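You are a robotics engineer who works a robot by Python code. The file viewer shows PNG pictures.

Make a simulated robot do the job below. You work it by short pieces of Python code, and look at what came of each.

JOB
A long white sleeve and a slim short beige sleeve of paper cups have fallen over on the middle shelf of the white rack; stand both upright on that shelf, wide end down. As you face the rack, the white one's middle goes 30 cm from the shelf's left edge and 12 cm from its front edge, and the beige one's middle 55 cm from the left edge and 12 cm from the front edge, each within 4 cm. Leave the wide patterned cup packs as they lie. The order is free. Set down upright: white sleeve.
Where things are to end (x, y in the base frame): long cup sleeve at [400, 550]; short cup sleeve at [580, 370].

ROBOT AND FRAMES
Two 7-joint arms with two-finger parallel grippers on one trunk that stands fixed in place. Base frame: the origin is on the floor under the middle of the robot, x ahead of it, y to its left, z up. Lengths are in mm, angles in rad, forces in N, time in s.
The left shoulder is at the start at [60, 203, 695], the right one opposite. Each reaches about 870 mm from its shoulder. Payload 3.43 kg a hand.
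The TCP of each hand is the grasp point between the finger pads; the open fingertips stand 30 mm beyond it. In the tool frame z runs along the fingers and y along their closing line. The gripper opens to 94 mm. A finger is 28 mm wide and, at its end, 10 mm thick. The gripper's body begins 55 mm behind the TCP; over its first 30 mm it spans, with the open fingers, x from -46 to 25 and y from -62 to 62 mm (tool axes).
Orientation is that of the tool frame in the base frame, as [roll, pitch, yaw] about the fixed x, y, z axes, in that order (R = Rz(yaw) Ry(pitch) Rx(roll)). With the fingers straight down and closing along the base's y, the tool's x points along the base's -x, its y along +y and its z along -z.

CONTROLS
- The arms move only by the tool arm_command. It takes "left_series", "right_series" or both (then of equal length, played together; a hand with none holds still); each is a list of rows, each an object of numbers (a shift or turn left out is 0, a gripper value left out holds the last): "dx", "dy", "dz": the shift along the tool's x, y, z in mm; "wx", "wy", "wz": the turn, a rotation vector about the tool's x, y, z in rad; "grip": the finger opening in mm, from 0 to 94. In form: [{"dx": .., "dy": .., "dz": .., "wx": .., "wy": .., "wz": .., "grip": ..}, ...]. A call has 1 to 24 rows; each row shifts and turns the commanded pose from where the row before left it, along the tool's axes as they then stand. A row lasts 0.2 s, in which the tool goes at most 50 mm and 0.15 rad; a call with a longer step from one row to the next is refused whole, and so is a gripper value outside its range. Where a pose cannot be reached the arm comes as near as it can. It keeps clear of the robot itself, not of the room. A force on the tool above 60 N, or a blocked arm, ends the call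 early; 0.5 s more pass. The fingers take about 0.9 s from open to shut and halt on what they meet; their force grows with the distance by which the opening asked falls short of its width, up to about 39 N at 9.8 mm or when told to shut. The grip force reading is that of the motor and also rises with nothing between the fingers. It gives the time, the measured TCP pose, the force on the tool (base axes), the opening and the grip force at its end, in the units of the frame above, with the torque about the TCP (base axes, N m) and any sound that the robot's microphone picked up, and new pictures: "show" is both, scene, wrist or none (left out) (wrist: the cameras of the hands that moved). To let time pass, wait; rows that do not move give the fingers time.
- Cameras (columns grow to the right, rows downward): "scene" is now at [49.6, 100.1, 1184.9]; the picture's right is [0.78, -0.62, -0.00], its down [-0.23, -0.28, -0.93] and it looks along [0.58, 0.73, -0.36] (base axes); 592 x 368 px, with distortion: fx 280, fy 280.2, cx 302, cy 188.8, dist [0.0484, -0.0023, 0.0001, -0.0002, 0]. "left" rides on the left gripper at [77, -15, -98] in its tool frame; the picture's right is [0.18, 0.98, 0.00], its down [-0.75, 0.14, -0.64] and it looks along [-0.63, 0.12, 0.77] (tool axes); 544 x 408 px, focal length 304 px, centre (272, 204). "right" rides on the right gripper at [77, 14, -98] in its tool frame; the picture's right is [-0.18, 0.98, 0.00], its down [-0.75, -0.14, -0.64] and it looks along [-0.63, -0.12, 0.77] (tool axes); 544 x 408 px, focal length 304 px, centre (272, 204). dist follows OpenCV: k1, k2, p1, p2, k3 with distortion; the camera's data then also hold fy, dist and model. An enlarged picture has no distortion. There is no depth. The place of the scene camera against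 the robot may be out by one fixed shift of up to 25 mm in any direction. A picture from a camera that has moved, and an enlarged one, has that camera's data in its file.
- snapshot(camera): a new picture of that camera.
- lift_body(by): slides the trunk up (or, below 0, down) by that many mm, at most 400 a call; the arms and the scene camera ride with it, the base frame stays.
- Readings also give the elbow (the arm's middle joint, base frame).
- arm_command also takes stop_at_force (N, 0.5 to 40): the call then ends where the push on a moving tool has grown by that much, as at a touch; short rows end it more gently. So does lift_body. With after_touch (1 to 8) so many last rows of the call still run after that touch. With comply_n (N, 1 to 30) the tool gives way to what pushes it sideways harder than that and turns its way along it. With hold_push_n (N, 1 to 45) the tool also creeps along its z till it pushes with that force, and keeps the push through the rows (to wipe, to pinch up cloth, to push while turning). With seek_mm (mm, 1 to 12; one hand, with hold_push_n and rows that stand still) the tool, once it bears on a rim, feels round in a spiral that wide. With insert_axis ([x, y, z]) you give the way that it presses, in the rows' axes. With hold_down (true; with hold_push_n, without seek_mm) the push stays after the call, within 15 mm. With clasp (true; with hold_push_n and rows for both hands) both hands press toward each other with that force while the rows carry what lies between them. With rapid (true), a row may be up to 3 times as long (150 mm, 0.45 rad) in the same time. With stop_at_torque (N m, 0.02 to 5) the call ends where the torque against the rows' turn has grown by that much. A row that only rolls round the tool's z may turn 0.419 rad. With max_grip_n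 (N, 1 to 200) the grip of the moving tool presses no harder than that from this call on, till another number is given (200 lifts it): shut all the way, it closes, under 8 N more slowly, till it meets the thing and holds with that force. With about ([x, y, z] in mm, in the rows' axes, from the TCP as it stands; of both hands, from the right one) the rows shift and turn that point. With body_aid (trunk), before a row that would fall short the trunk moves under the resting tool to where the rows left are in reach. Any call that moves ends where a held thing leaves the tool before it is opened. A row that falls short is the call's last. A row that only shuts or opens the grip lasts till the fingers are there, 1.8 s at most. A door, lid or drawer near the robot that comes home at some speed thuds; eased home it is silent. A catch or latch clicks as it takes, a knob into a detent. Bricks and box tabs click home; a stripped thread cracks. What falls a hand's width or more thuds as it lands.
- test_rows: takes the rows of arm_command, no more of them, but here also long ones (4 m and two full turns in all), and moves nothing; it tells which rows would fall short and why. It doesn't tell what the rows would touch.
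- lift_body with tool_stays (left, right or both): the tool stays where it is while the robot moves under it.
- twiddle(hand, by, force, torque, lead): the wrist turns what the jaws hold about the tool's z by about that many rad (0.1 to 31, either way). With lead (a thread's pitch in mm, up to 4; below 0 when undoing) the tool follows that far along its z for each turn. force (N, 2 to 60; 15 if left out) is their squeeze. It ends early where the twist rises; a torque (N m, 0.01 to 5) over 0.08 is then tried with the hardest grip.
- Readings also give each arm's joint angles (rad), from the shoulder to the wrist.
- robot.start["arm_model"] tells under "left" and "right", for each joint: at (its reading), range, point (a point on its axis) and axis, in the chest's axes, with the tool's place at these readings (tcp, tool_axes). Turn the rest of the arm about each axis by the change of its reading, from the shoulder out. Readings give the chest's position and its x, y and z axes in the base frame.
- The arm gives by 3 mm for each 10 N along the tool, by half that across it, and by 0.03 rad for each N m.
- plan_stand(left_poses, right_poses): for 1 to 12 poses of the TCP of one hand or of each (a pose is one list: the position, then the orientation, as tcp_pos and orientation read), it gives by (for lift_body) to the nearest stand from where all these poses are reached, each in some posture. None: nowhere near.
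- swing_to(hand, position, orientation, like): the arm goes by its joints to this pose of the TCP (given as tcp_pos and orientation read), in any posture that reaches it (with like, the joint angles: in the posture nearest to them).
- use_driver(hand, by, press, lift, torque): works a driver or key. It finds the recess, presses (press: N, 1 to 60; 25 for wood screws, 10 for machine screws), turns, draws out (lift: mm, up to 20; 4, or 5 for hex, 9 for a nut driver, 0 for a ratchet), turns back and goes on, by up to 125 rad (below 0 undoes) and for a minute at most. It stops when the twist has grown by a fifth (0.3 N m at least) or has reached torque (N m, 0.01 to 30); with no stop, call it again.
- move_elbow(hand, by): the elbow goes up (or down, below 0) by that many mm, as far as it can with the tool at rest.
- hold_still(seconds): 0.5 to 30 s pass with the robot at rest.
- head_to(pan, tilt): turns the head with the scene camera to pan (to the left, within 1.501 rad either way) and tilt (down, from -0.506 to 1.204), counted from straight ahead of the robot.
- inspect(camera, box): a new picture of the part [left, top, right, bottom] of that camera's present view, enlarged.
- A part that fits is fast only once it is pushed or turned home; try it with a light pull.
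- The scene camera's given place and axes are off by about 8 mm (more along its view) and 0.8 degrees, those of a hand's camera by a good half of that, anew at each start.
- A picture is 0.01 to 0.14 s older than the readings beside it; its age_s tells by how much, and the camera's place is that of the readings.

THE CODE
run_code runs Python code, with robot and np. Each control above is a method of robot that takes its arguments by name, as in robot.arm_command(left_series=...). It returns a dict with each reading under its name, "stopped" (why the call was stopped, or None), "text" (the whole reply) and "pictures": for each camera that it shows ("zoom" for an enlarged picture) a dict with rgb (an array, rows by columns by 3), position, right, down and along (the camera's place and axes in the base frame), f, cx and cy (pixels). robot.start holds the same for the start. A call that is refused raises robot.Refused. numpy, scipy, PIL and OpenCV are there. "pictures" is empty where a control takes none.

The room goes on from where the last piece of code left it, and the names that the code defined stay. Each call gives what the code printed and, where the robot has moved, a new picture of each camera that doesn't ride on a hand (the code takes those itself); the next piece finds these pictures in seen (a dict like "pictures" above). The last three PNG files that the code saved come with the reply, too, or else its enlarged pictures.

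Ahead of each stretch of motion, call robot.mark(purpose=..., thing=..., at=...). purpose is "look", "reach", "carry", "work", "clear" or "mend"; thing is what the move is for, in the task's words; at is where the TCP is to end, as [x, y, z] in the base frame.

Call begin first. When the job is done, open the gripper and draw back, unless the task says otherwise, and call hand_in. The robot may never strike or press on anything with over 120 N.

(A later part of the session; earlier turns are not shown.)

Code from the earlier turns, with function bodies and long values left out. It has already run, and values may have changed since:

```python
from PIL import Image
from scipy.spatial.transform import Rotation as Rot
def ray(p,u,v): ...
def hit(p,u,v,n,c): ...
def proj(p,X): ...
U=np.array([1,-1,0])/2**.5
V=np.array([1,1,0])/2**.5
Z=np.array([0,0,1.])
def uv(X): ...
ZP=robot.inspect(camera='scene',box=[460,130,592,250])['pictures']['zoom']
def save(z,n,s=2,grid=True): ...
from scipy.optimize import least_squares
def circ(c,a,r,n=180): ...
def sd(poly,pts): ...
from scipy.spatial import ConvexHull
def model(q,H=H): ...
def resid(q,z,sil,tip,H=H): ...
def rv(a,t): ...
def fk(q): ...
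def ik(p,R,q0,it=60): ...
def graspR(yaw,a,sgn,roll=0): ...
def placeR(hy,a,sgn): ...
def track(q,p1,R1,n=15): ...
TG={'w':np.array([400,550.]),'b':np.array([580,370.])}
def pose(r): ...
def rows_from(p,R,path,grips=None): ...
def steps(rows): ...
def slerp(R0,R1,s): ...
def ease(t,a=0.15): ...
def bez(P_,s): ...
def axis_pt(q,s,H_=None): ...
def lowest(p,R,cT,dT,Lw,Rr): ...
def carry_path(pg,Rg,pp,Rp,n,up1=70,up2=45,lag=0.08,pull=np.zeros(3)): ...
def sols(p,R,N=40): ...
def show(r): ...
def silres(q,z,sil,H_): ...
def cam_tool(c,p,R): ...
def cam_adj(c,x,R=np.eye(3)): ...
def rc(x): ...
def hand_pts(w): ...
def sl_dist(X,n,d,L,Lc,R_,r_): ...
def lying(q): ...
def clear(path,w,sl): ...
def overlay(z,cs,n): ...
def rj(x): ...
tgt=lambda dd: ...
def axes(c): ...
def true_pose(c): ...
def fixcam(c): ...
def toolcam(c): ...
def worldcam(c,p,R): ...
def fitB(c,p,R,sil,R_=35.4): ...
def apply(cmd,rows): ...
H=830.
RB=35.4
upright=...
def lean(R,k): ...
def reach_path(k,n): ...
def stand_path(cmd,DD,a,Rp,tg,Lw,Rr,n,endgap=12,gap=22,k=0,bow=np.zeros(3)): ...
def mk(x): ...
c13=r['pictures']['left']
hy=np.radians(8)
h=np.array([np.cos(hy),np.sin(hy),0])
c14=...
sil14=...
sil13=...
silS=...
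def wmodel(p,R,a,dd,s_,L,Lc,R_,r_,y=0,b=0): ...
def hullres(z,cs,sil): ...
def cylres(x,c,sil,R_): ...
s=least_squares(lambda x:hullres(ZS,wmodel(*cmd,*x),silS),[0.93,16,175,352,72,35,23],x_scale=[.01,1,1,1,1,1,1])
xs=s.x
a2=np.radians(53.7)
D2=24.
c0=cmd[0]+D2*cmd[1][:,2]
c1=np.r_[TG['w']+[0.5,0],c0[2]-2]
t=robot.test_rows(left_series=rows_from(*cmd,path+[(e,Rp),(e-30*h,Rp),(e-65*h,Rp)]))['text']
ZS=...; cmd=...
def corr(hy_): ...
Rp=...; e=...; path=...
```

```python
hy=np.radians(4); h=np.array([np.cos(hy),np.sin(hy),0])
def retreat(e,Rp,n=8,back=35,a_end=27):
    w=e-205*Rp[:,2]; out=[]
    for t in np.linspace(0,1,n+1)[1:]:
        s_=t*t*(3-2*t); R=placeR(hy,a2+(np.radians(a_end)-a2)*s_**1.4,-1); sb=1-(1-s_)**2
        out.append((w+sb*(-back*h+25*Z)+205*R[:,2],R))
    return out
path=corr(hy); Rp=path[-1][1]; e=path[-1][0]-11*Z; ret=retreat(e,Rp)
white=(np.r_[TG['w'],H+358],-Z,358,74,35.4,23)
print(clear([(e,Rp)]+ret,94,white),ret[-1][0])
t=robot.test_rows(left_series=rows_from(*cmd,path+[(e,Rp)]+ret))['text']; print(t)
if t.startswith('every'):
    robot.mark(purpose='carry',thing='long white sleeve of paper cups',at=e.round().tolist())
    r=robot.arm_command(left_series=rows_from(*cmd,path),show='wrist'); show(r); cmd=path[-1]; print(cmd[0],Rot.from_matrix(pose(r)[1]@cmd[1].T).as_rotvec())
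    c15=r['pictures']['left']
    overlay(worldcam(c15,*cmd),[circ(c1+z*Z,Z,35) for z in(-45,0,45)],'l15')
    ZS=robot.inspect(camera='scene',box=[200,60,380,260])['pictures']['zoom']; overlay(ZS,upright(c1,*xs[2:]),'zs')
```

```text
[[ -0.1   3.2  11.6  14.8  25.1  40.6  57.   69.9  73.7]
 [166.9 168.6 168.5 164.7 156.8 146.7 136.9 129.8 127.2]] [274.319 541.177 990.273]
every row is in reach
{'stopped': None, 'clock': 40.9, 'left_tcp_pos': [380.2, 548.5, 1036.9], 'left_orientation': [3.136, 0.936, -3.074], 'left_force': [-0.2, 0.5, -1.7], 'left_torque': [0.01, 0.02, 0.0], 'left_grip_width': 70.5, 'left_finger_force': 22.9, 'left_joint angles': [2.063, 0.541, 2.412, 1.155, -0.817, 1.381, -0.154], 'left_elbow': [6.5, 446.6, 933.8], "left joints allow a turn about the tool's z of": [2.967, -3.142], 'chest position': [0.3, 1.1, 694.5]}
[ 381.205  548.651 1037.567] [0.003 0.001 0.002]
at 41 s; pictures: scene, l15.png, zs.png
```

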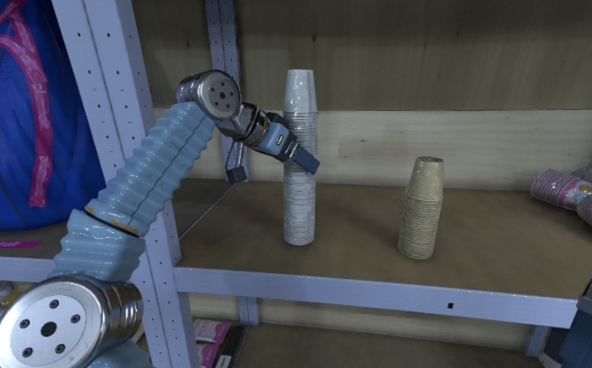

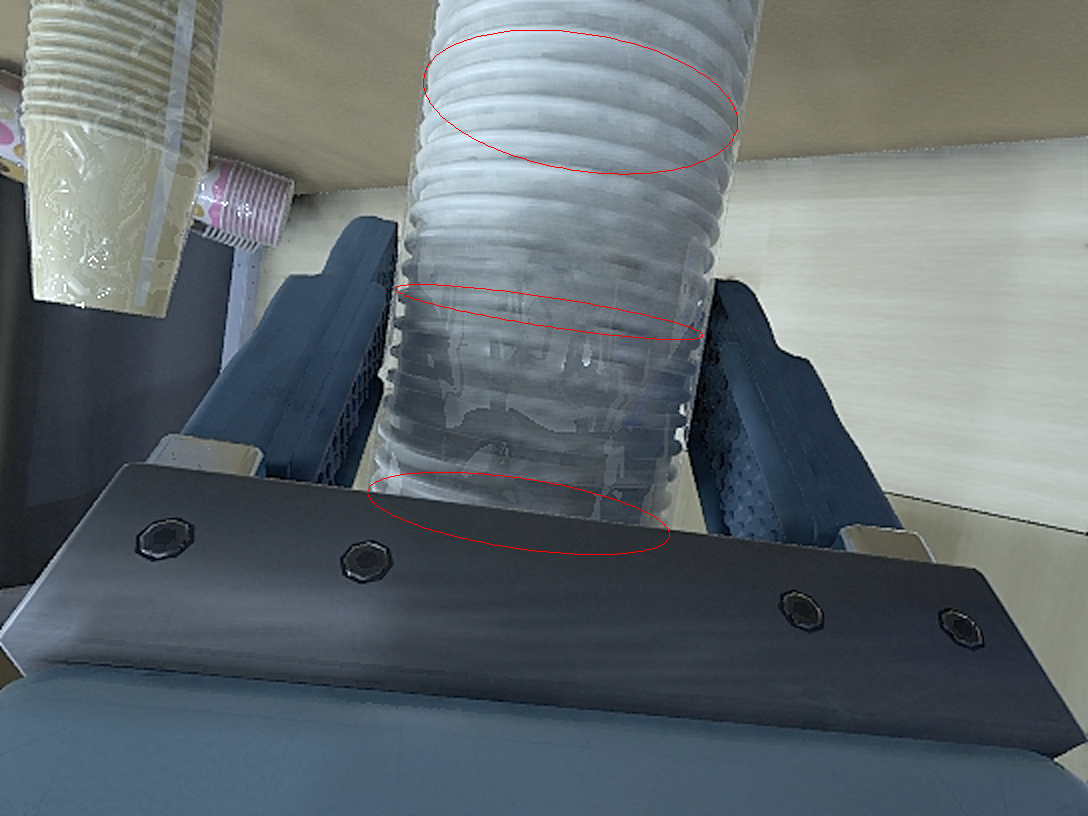

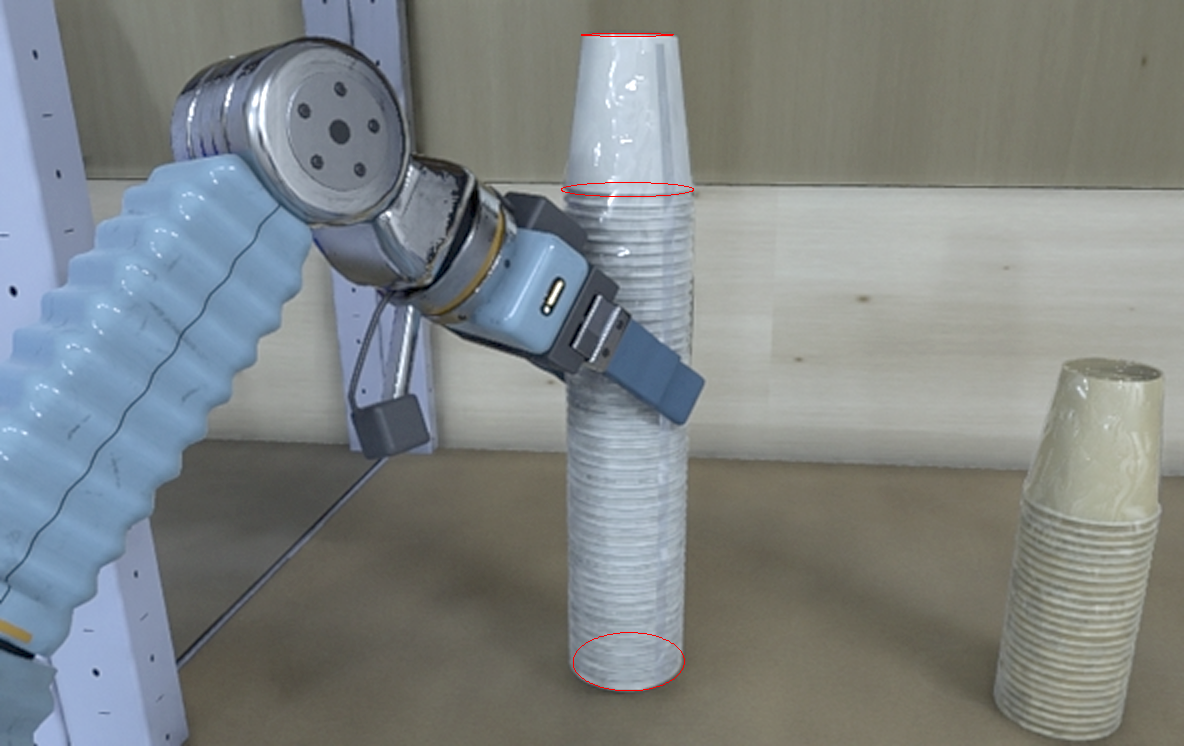

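```python
zs_=np.cumsum([2.5,2.5,2]+[1.2]*10)
path=[(cmd[0]-z*Z,cmd[1]) for z in zs_]
pb=pose(r)[0]
r=robot.arm_command(left_series=rows_from(*cmd,path),stop_at_force=3.5,show='wrist'); show(r)
print(pose(r)[0]-pb)
cmd=(np.r_[cmd[0][:2],pose(r)[0][2]+0.5],cmd[1]); c1=cmd[0]+D2*cmd[1][:,2]
overlay(worldcam(r['pictures']['left'],*cmd),[circ(c1+z*Z,Z,35) for z in(-45,0,45)],'l16')
ZS=robot.inspect(camera='scene',box=[200,60,380,260])['pictures']['zoom']; overlay(ZS,upright(c1,*xs[2:]),'zs')
```

```text
{'stopped': "stopped in row 12 (left hand): the force on the tool changed by as much as was asked; the commanded pose now lies on the row's line, as far along as the tool got", 'clock': 43.8, 'left_tcp_pos': [380.7, 548.6, 1021.8], 'left_orientation': [3.14, 0.935, -3.072], 'left_force': [-1.3, -0.7, 0.3], 'left_torque': [-0.09, -0.01, 0.03], 'left_grip_width': 70.5, 'left_finger_force': 23.0, 'left_joint angles': [2.089, 0.578, 2.426, 1.229, -0.829, 1.346, -0.134], 'left_elbow': [-0.5, 453.3, 923.9], "left joints allow a turn about the tool's z of": [2.967, -3.142], 'chest position': [0.2, 1.0, 694.5]}
[  0.5   0.1 -15.1]
at 44 s; pictures: scene, l16.png, zs.png
```

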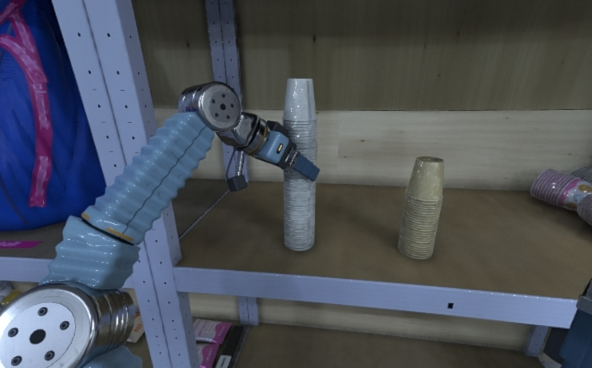

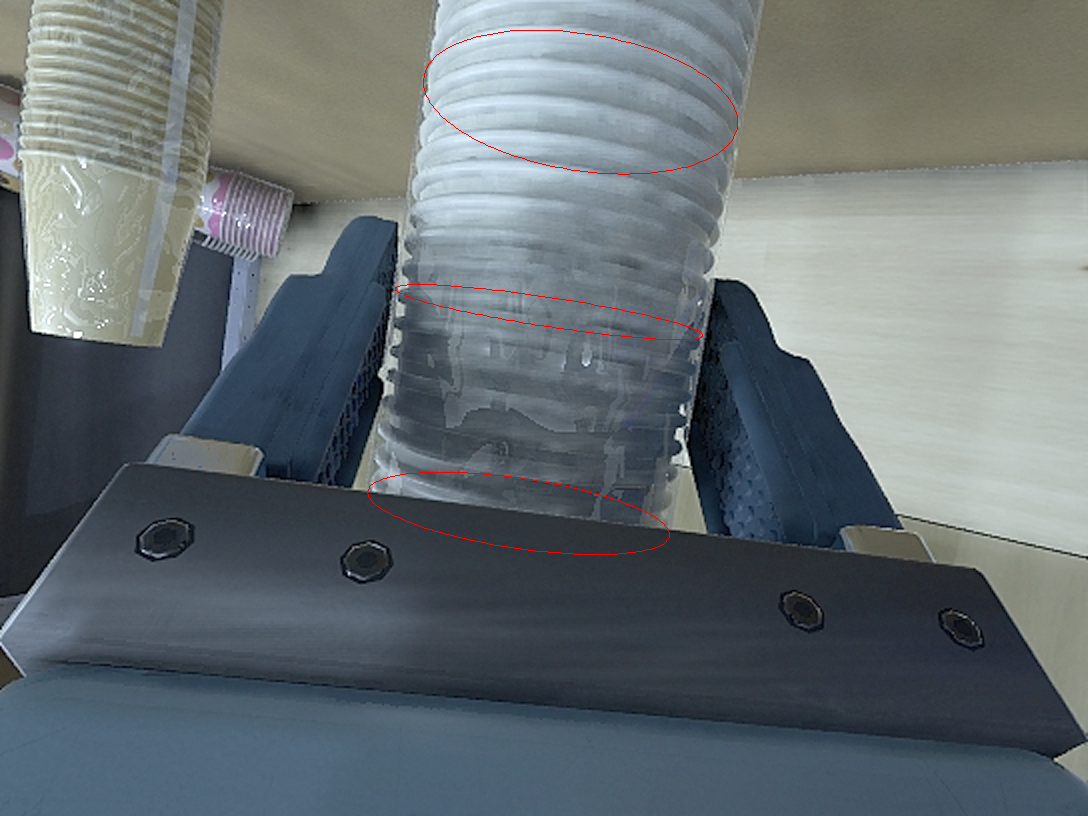

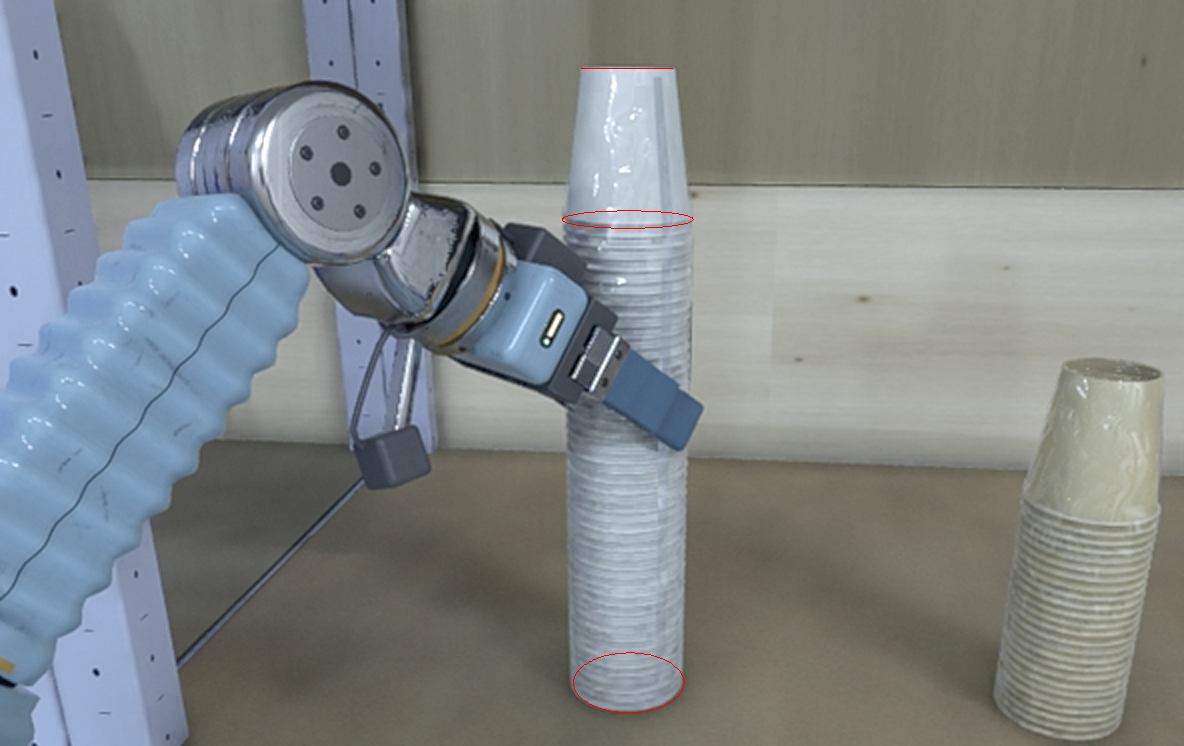

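```python
ret=retreat(cmd[0],cmd[1],n=9)
rows=[dict(grip=74),dict(grip=94)]+rows_from(*cmd,ret); print(steps(rows))
t=robot.test_rows(left_series=rows)['text']; print(t)
if t.startswith('every'):
    robot.mark(purpose='clear',thing='long white sleeve of paper cups',at=ret[-1][0].round().tolist())
    r=robot.arm_command(left_series=rows,show='wrist'); show(r); cmd=ret[-1]; print(r['text'][-200:])
    tw=upright(np.r_[TG['w'],828],358,358,74,35,23); tb=upright(np.r_[TG['b'],830],207,207,76,RB,24)
    overlay(worldcam(r['pictures']['left'],*cmd),tw[2:]+tb,'l17')
    ZS=robot.inspect(camera='scene',box=[160,60,480,300])['pictures']['zoom']; overlay(ZS,tw+tb,'zs')
    ZP2=robot.inspect(camera='scene',box=[460,130,592,250])['pictures']['zoom']; Image.fromarray(np.hstack([ZP['rgb'],ZP2['rgb']])).save('packs.png')
```

```text
(11, np.float64(19.6), np.float64(0.087))
every row is in reach
{'stopped': None, 'clock': 46.7, 'left_tcp_pos': [272.4, 542.2, 987.0], 'left_orientation': [3.137, 0.467, -3.073], 'left_force': [0.3, -0.1, 0.5], 'left_torque': [0.01, 0.01, 0.01], 'left_grip_width': 93.8, 'left_finger_force': 0.0, 'left_joint angles': [2.208, 0.546, 2.513, 1.157, -0.841, 1.876, -0.195], 'left_elbow': [-15.3, 437.1, 938.7], "left joints allow a turn about the tool's z of": [2.793, -3.142], 'chest position': [0.2, 0.9, 694.2]}
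 [2.793, -3.142]
trunk travel left (down, up): [-250.0, 0.0]
chest position: [0.2, 0.9, 694.2]
chest axes: [[1.0, 0.0, -0.001], [0.0, 1.0, -0.0018], [0.001, 0.0018, 1.0]]
head pan, tilt: [0.899, 0.37]
at 47 s; pictures: scene, l17.png, zs.png, packs.png
```

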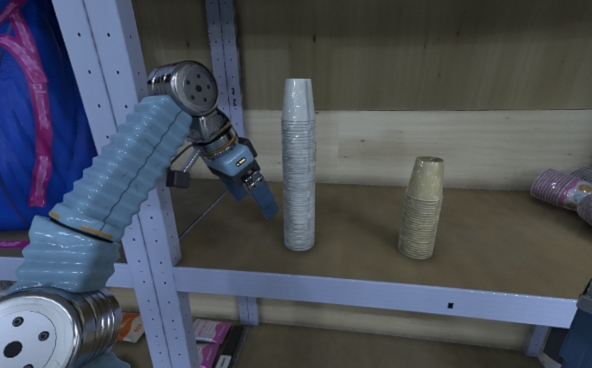

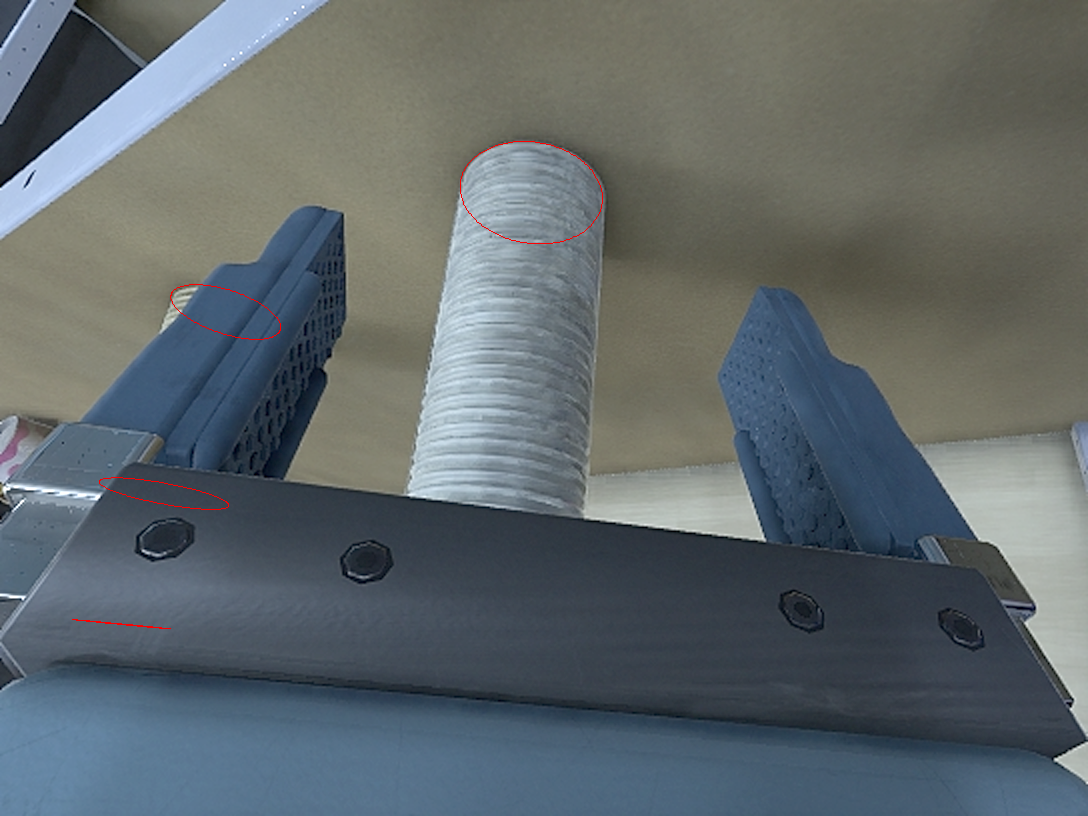

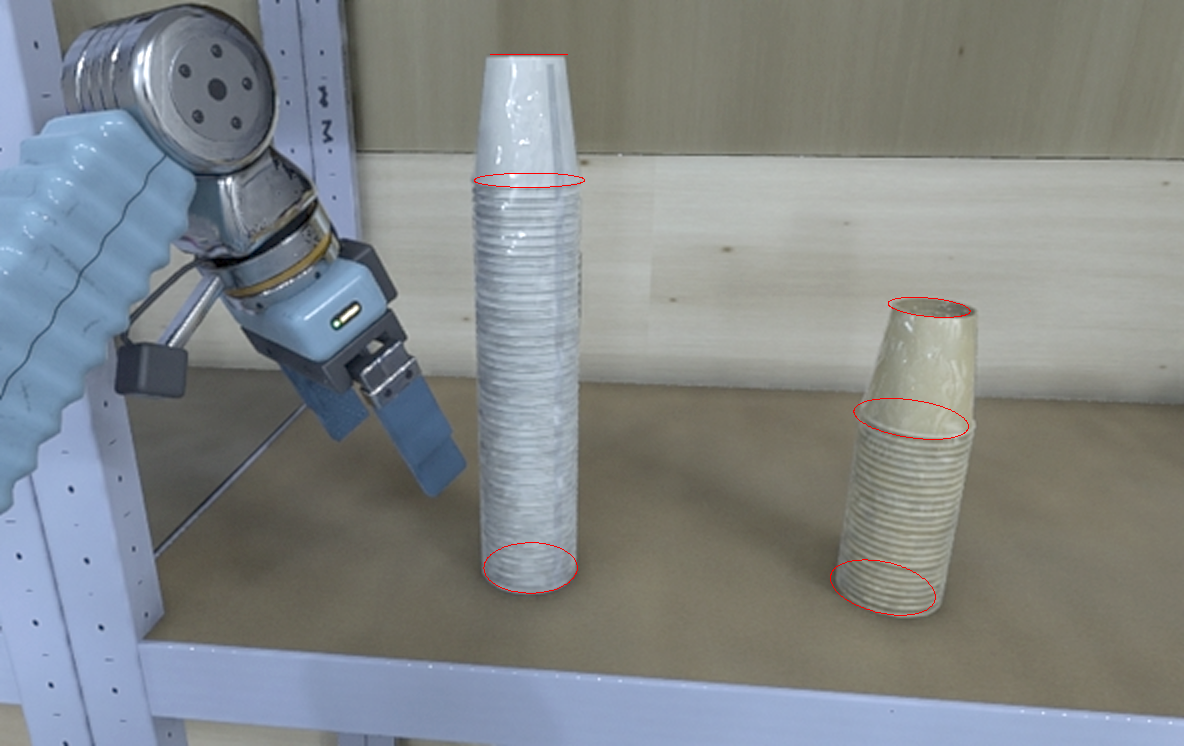

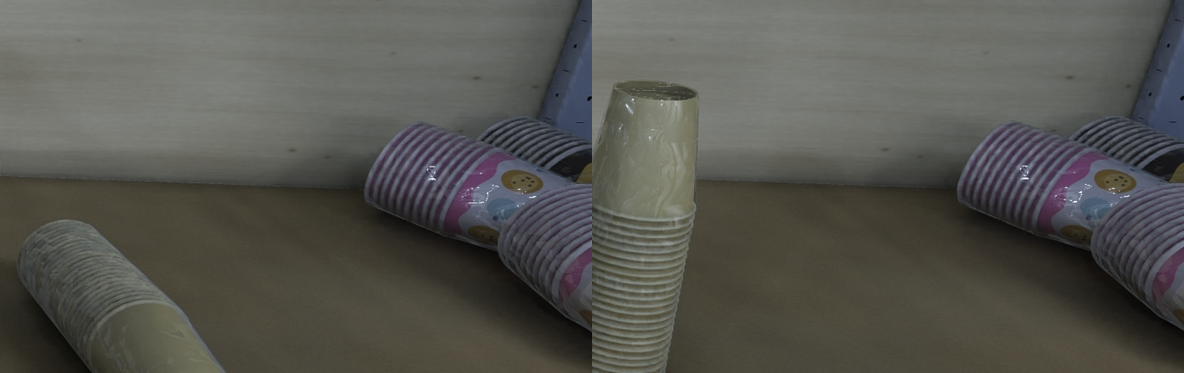

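```python
le=np.mean([hit(ZS,x/2,y/2,Z,829)@U for x,y in[(160,555),(305,409)]]); fe=np.mean([hit(ZS,x/2,y/2,Z,829)@V for x,y in[(160,641),(530,668),(900,695)]])
for nm,c,R_,pts in[('white',TG['w'],35,[(481,568),(495,586),(528,595),(562,586),(576,568)]),('beige',TG['b'],35.4,[(836,582),(862,606),(905,618),(930,613),(942,600)])]:
    s=least_squares(lambda x:sd(proj(ZS,circ(np.r_[x,829],Z,R_)),np.array(pts)/2),c); X=np.r_[s.x,0]
    print(nm,s.x.round(),'from left',round(X@U-le),'from front',round(X@V-fe))
print('hand gap',clear([pose(r)],94,white)[0])
```

```text
white [397. 549.] from left 281 from front 115
beige [583. 367.] from left 541 from front 118
hand gap [75.2]
at 47 s; pictures: none, as the robot has not moved
```

Request:
hand_in()

```text
Handed in.
```

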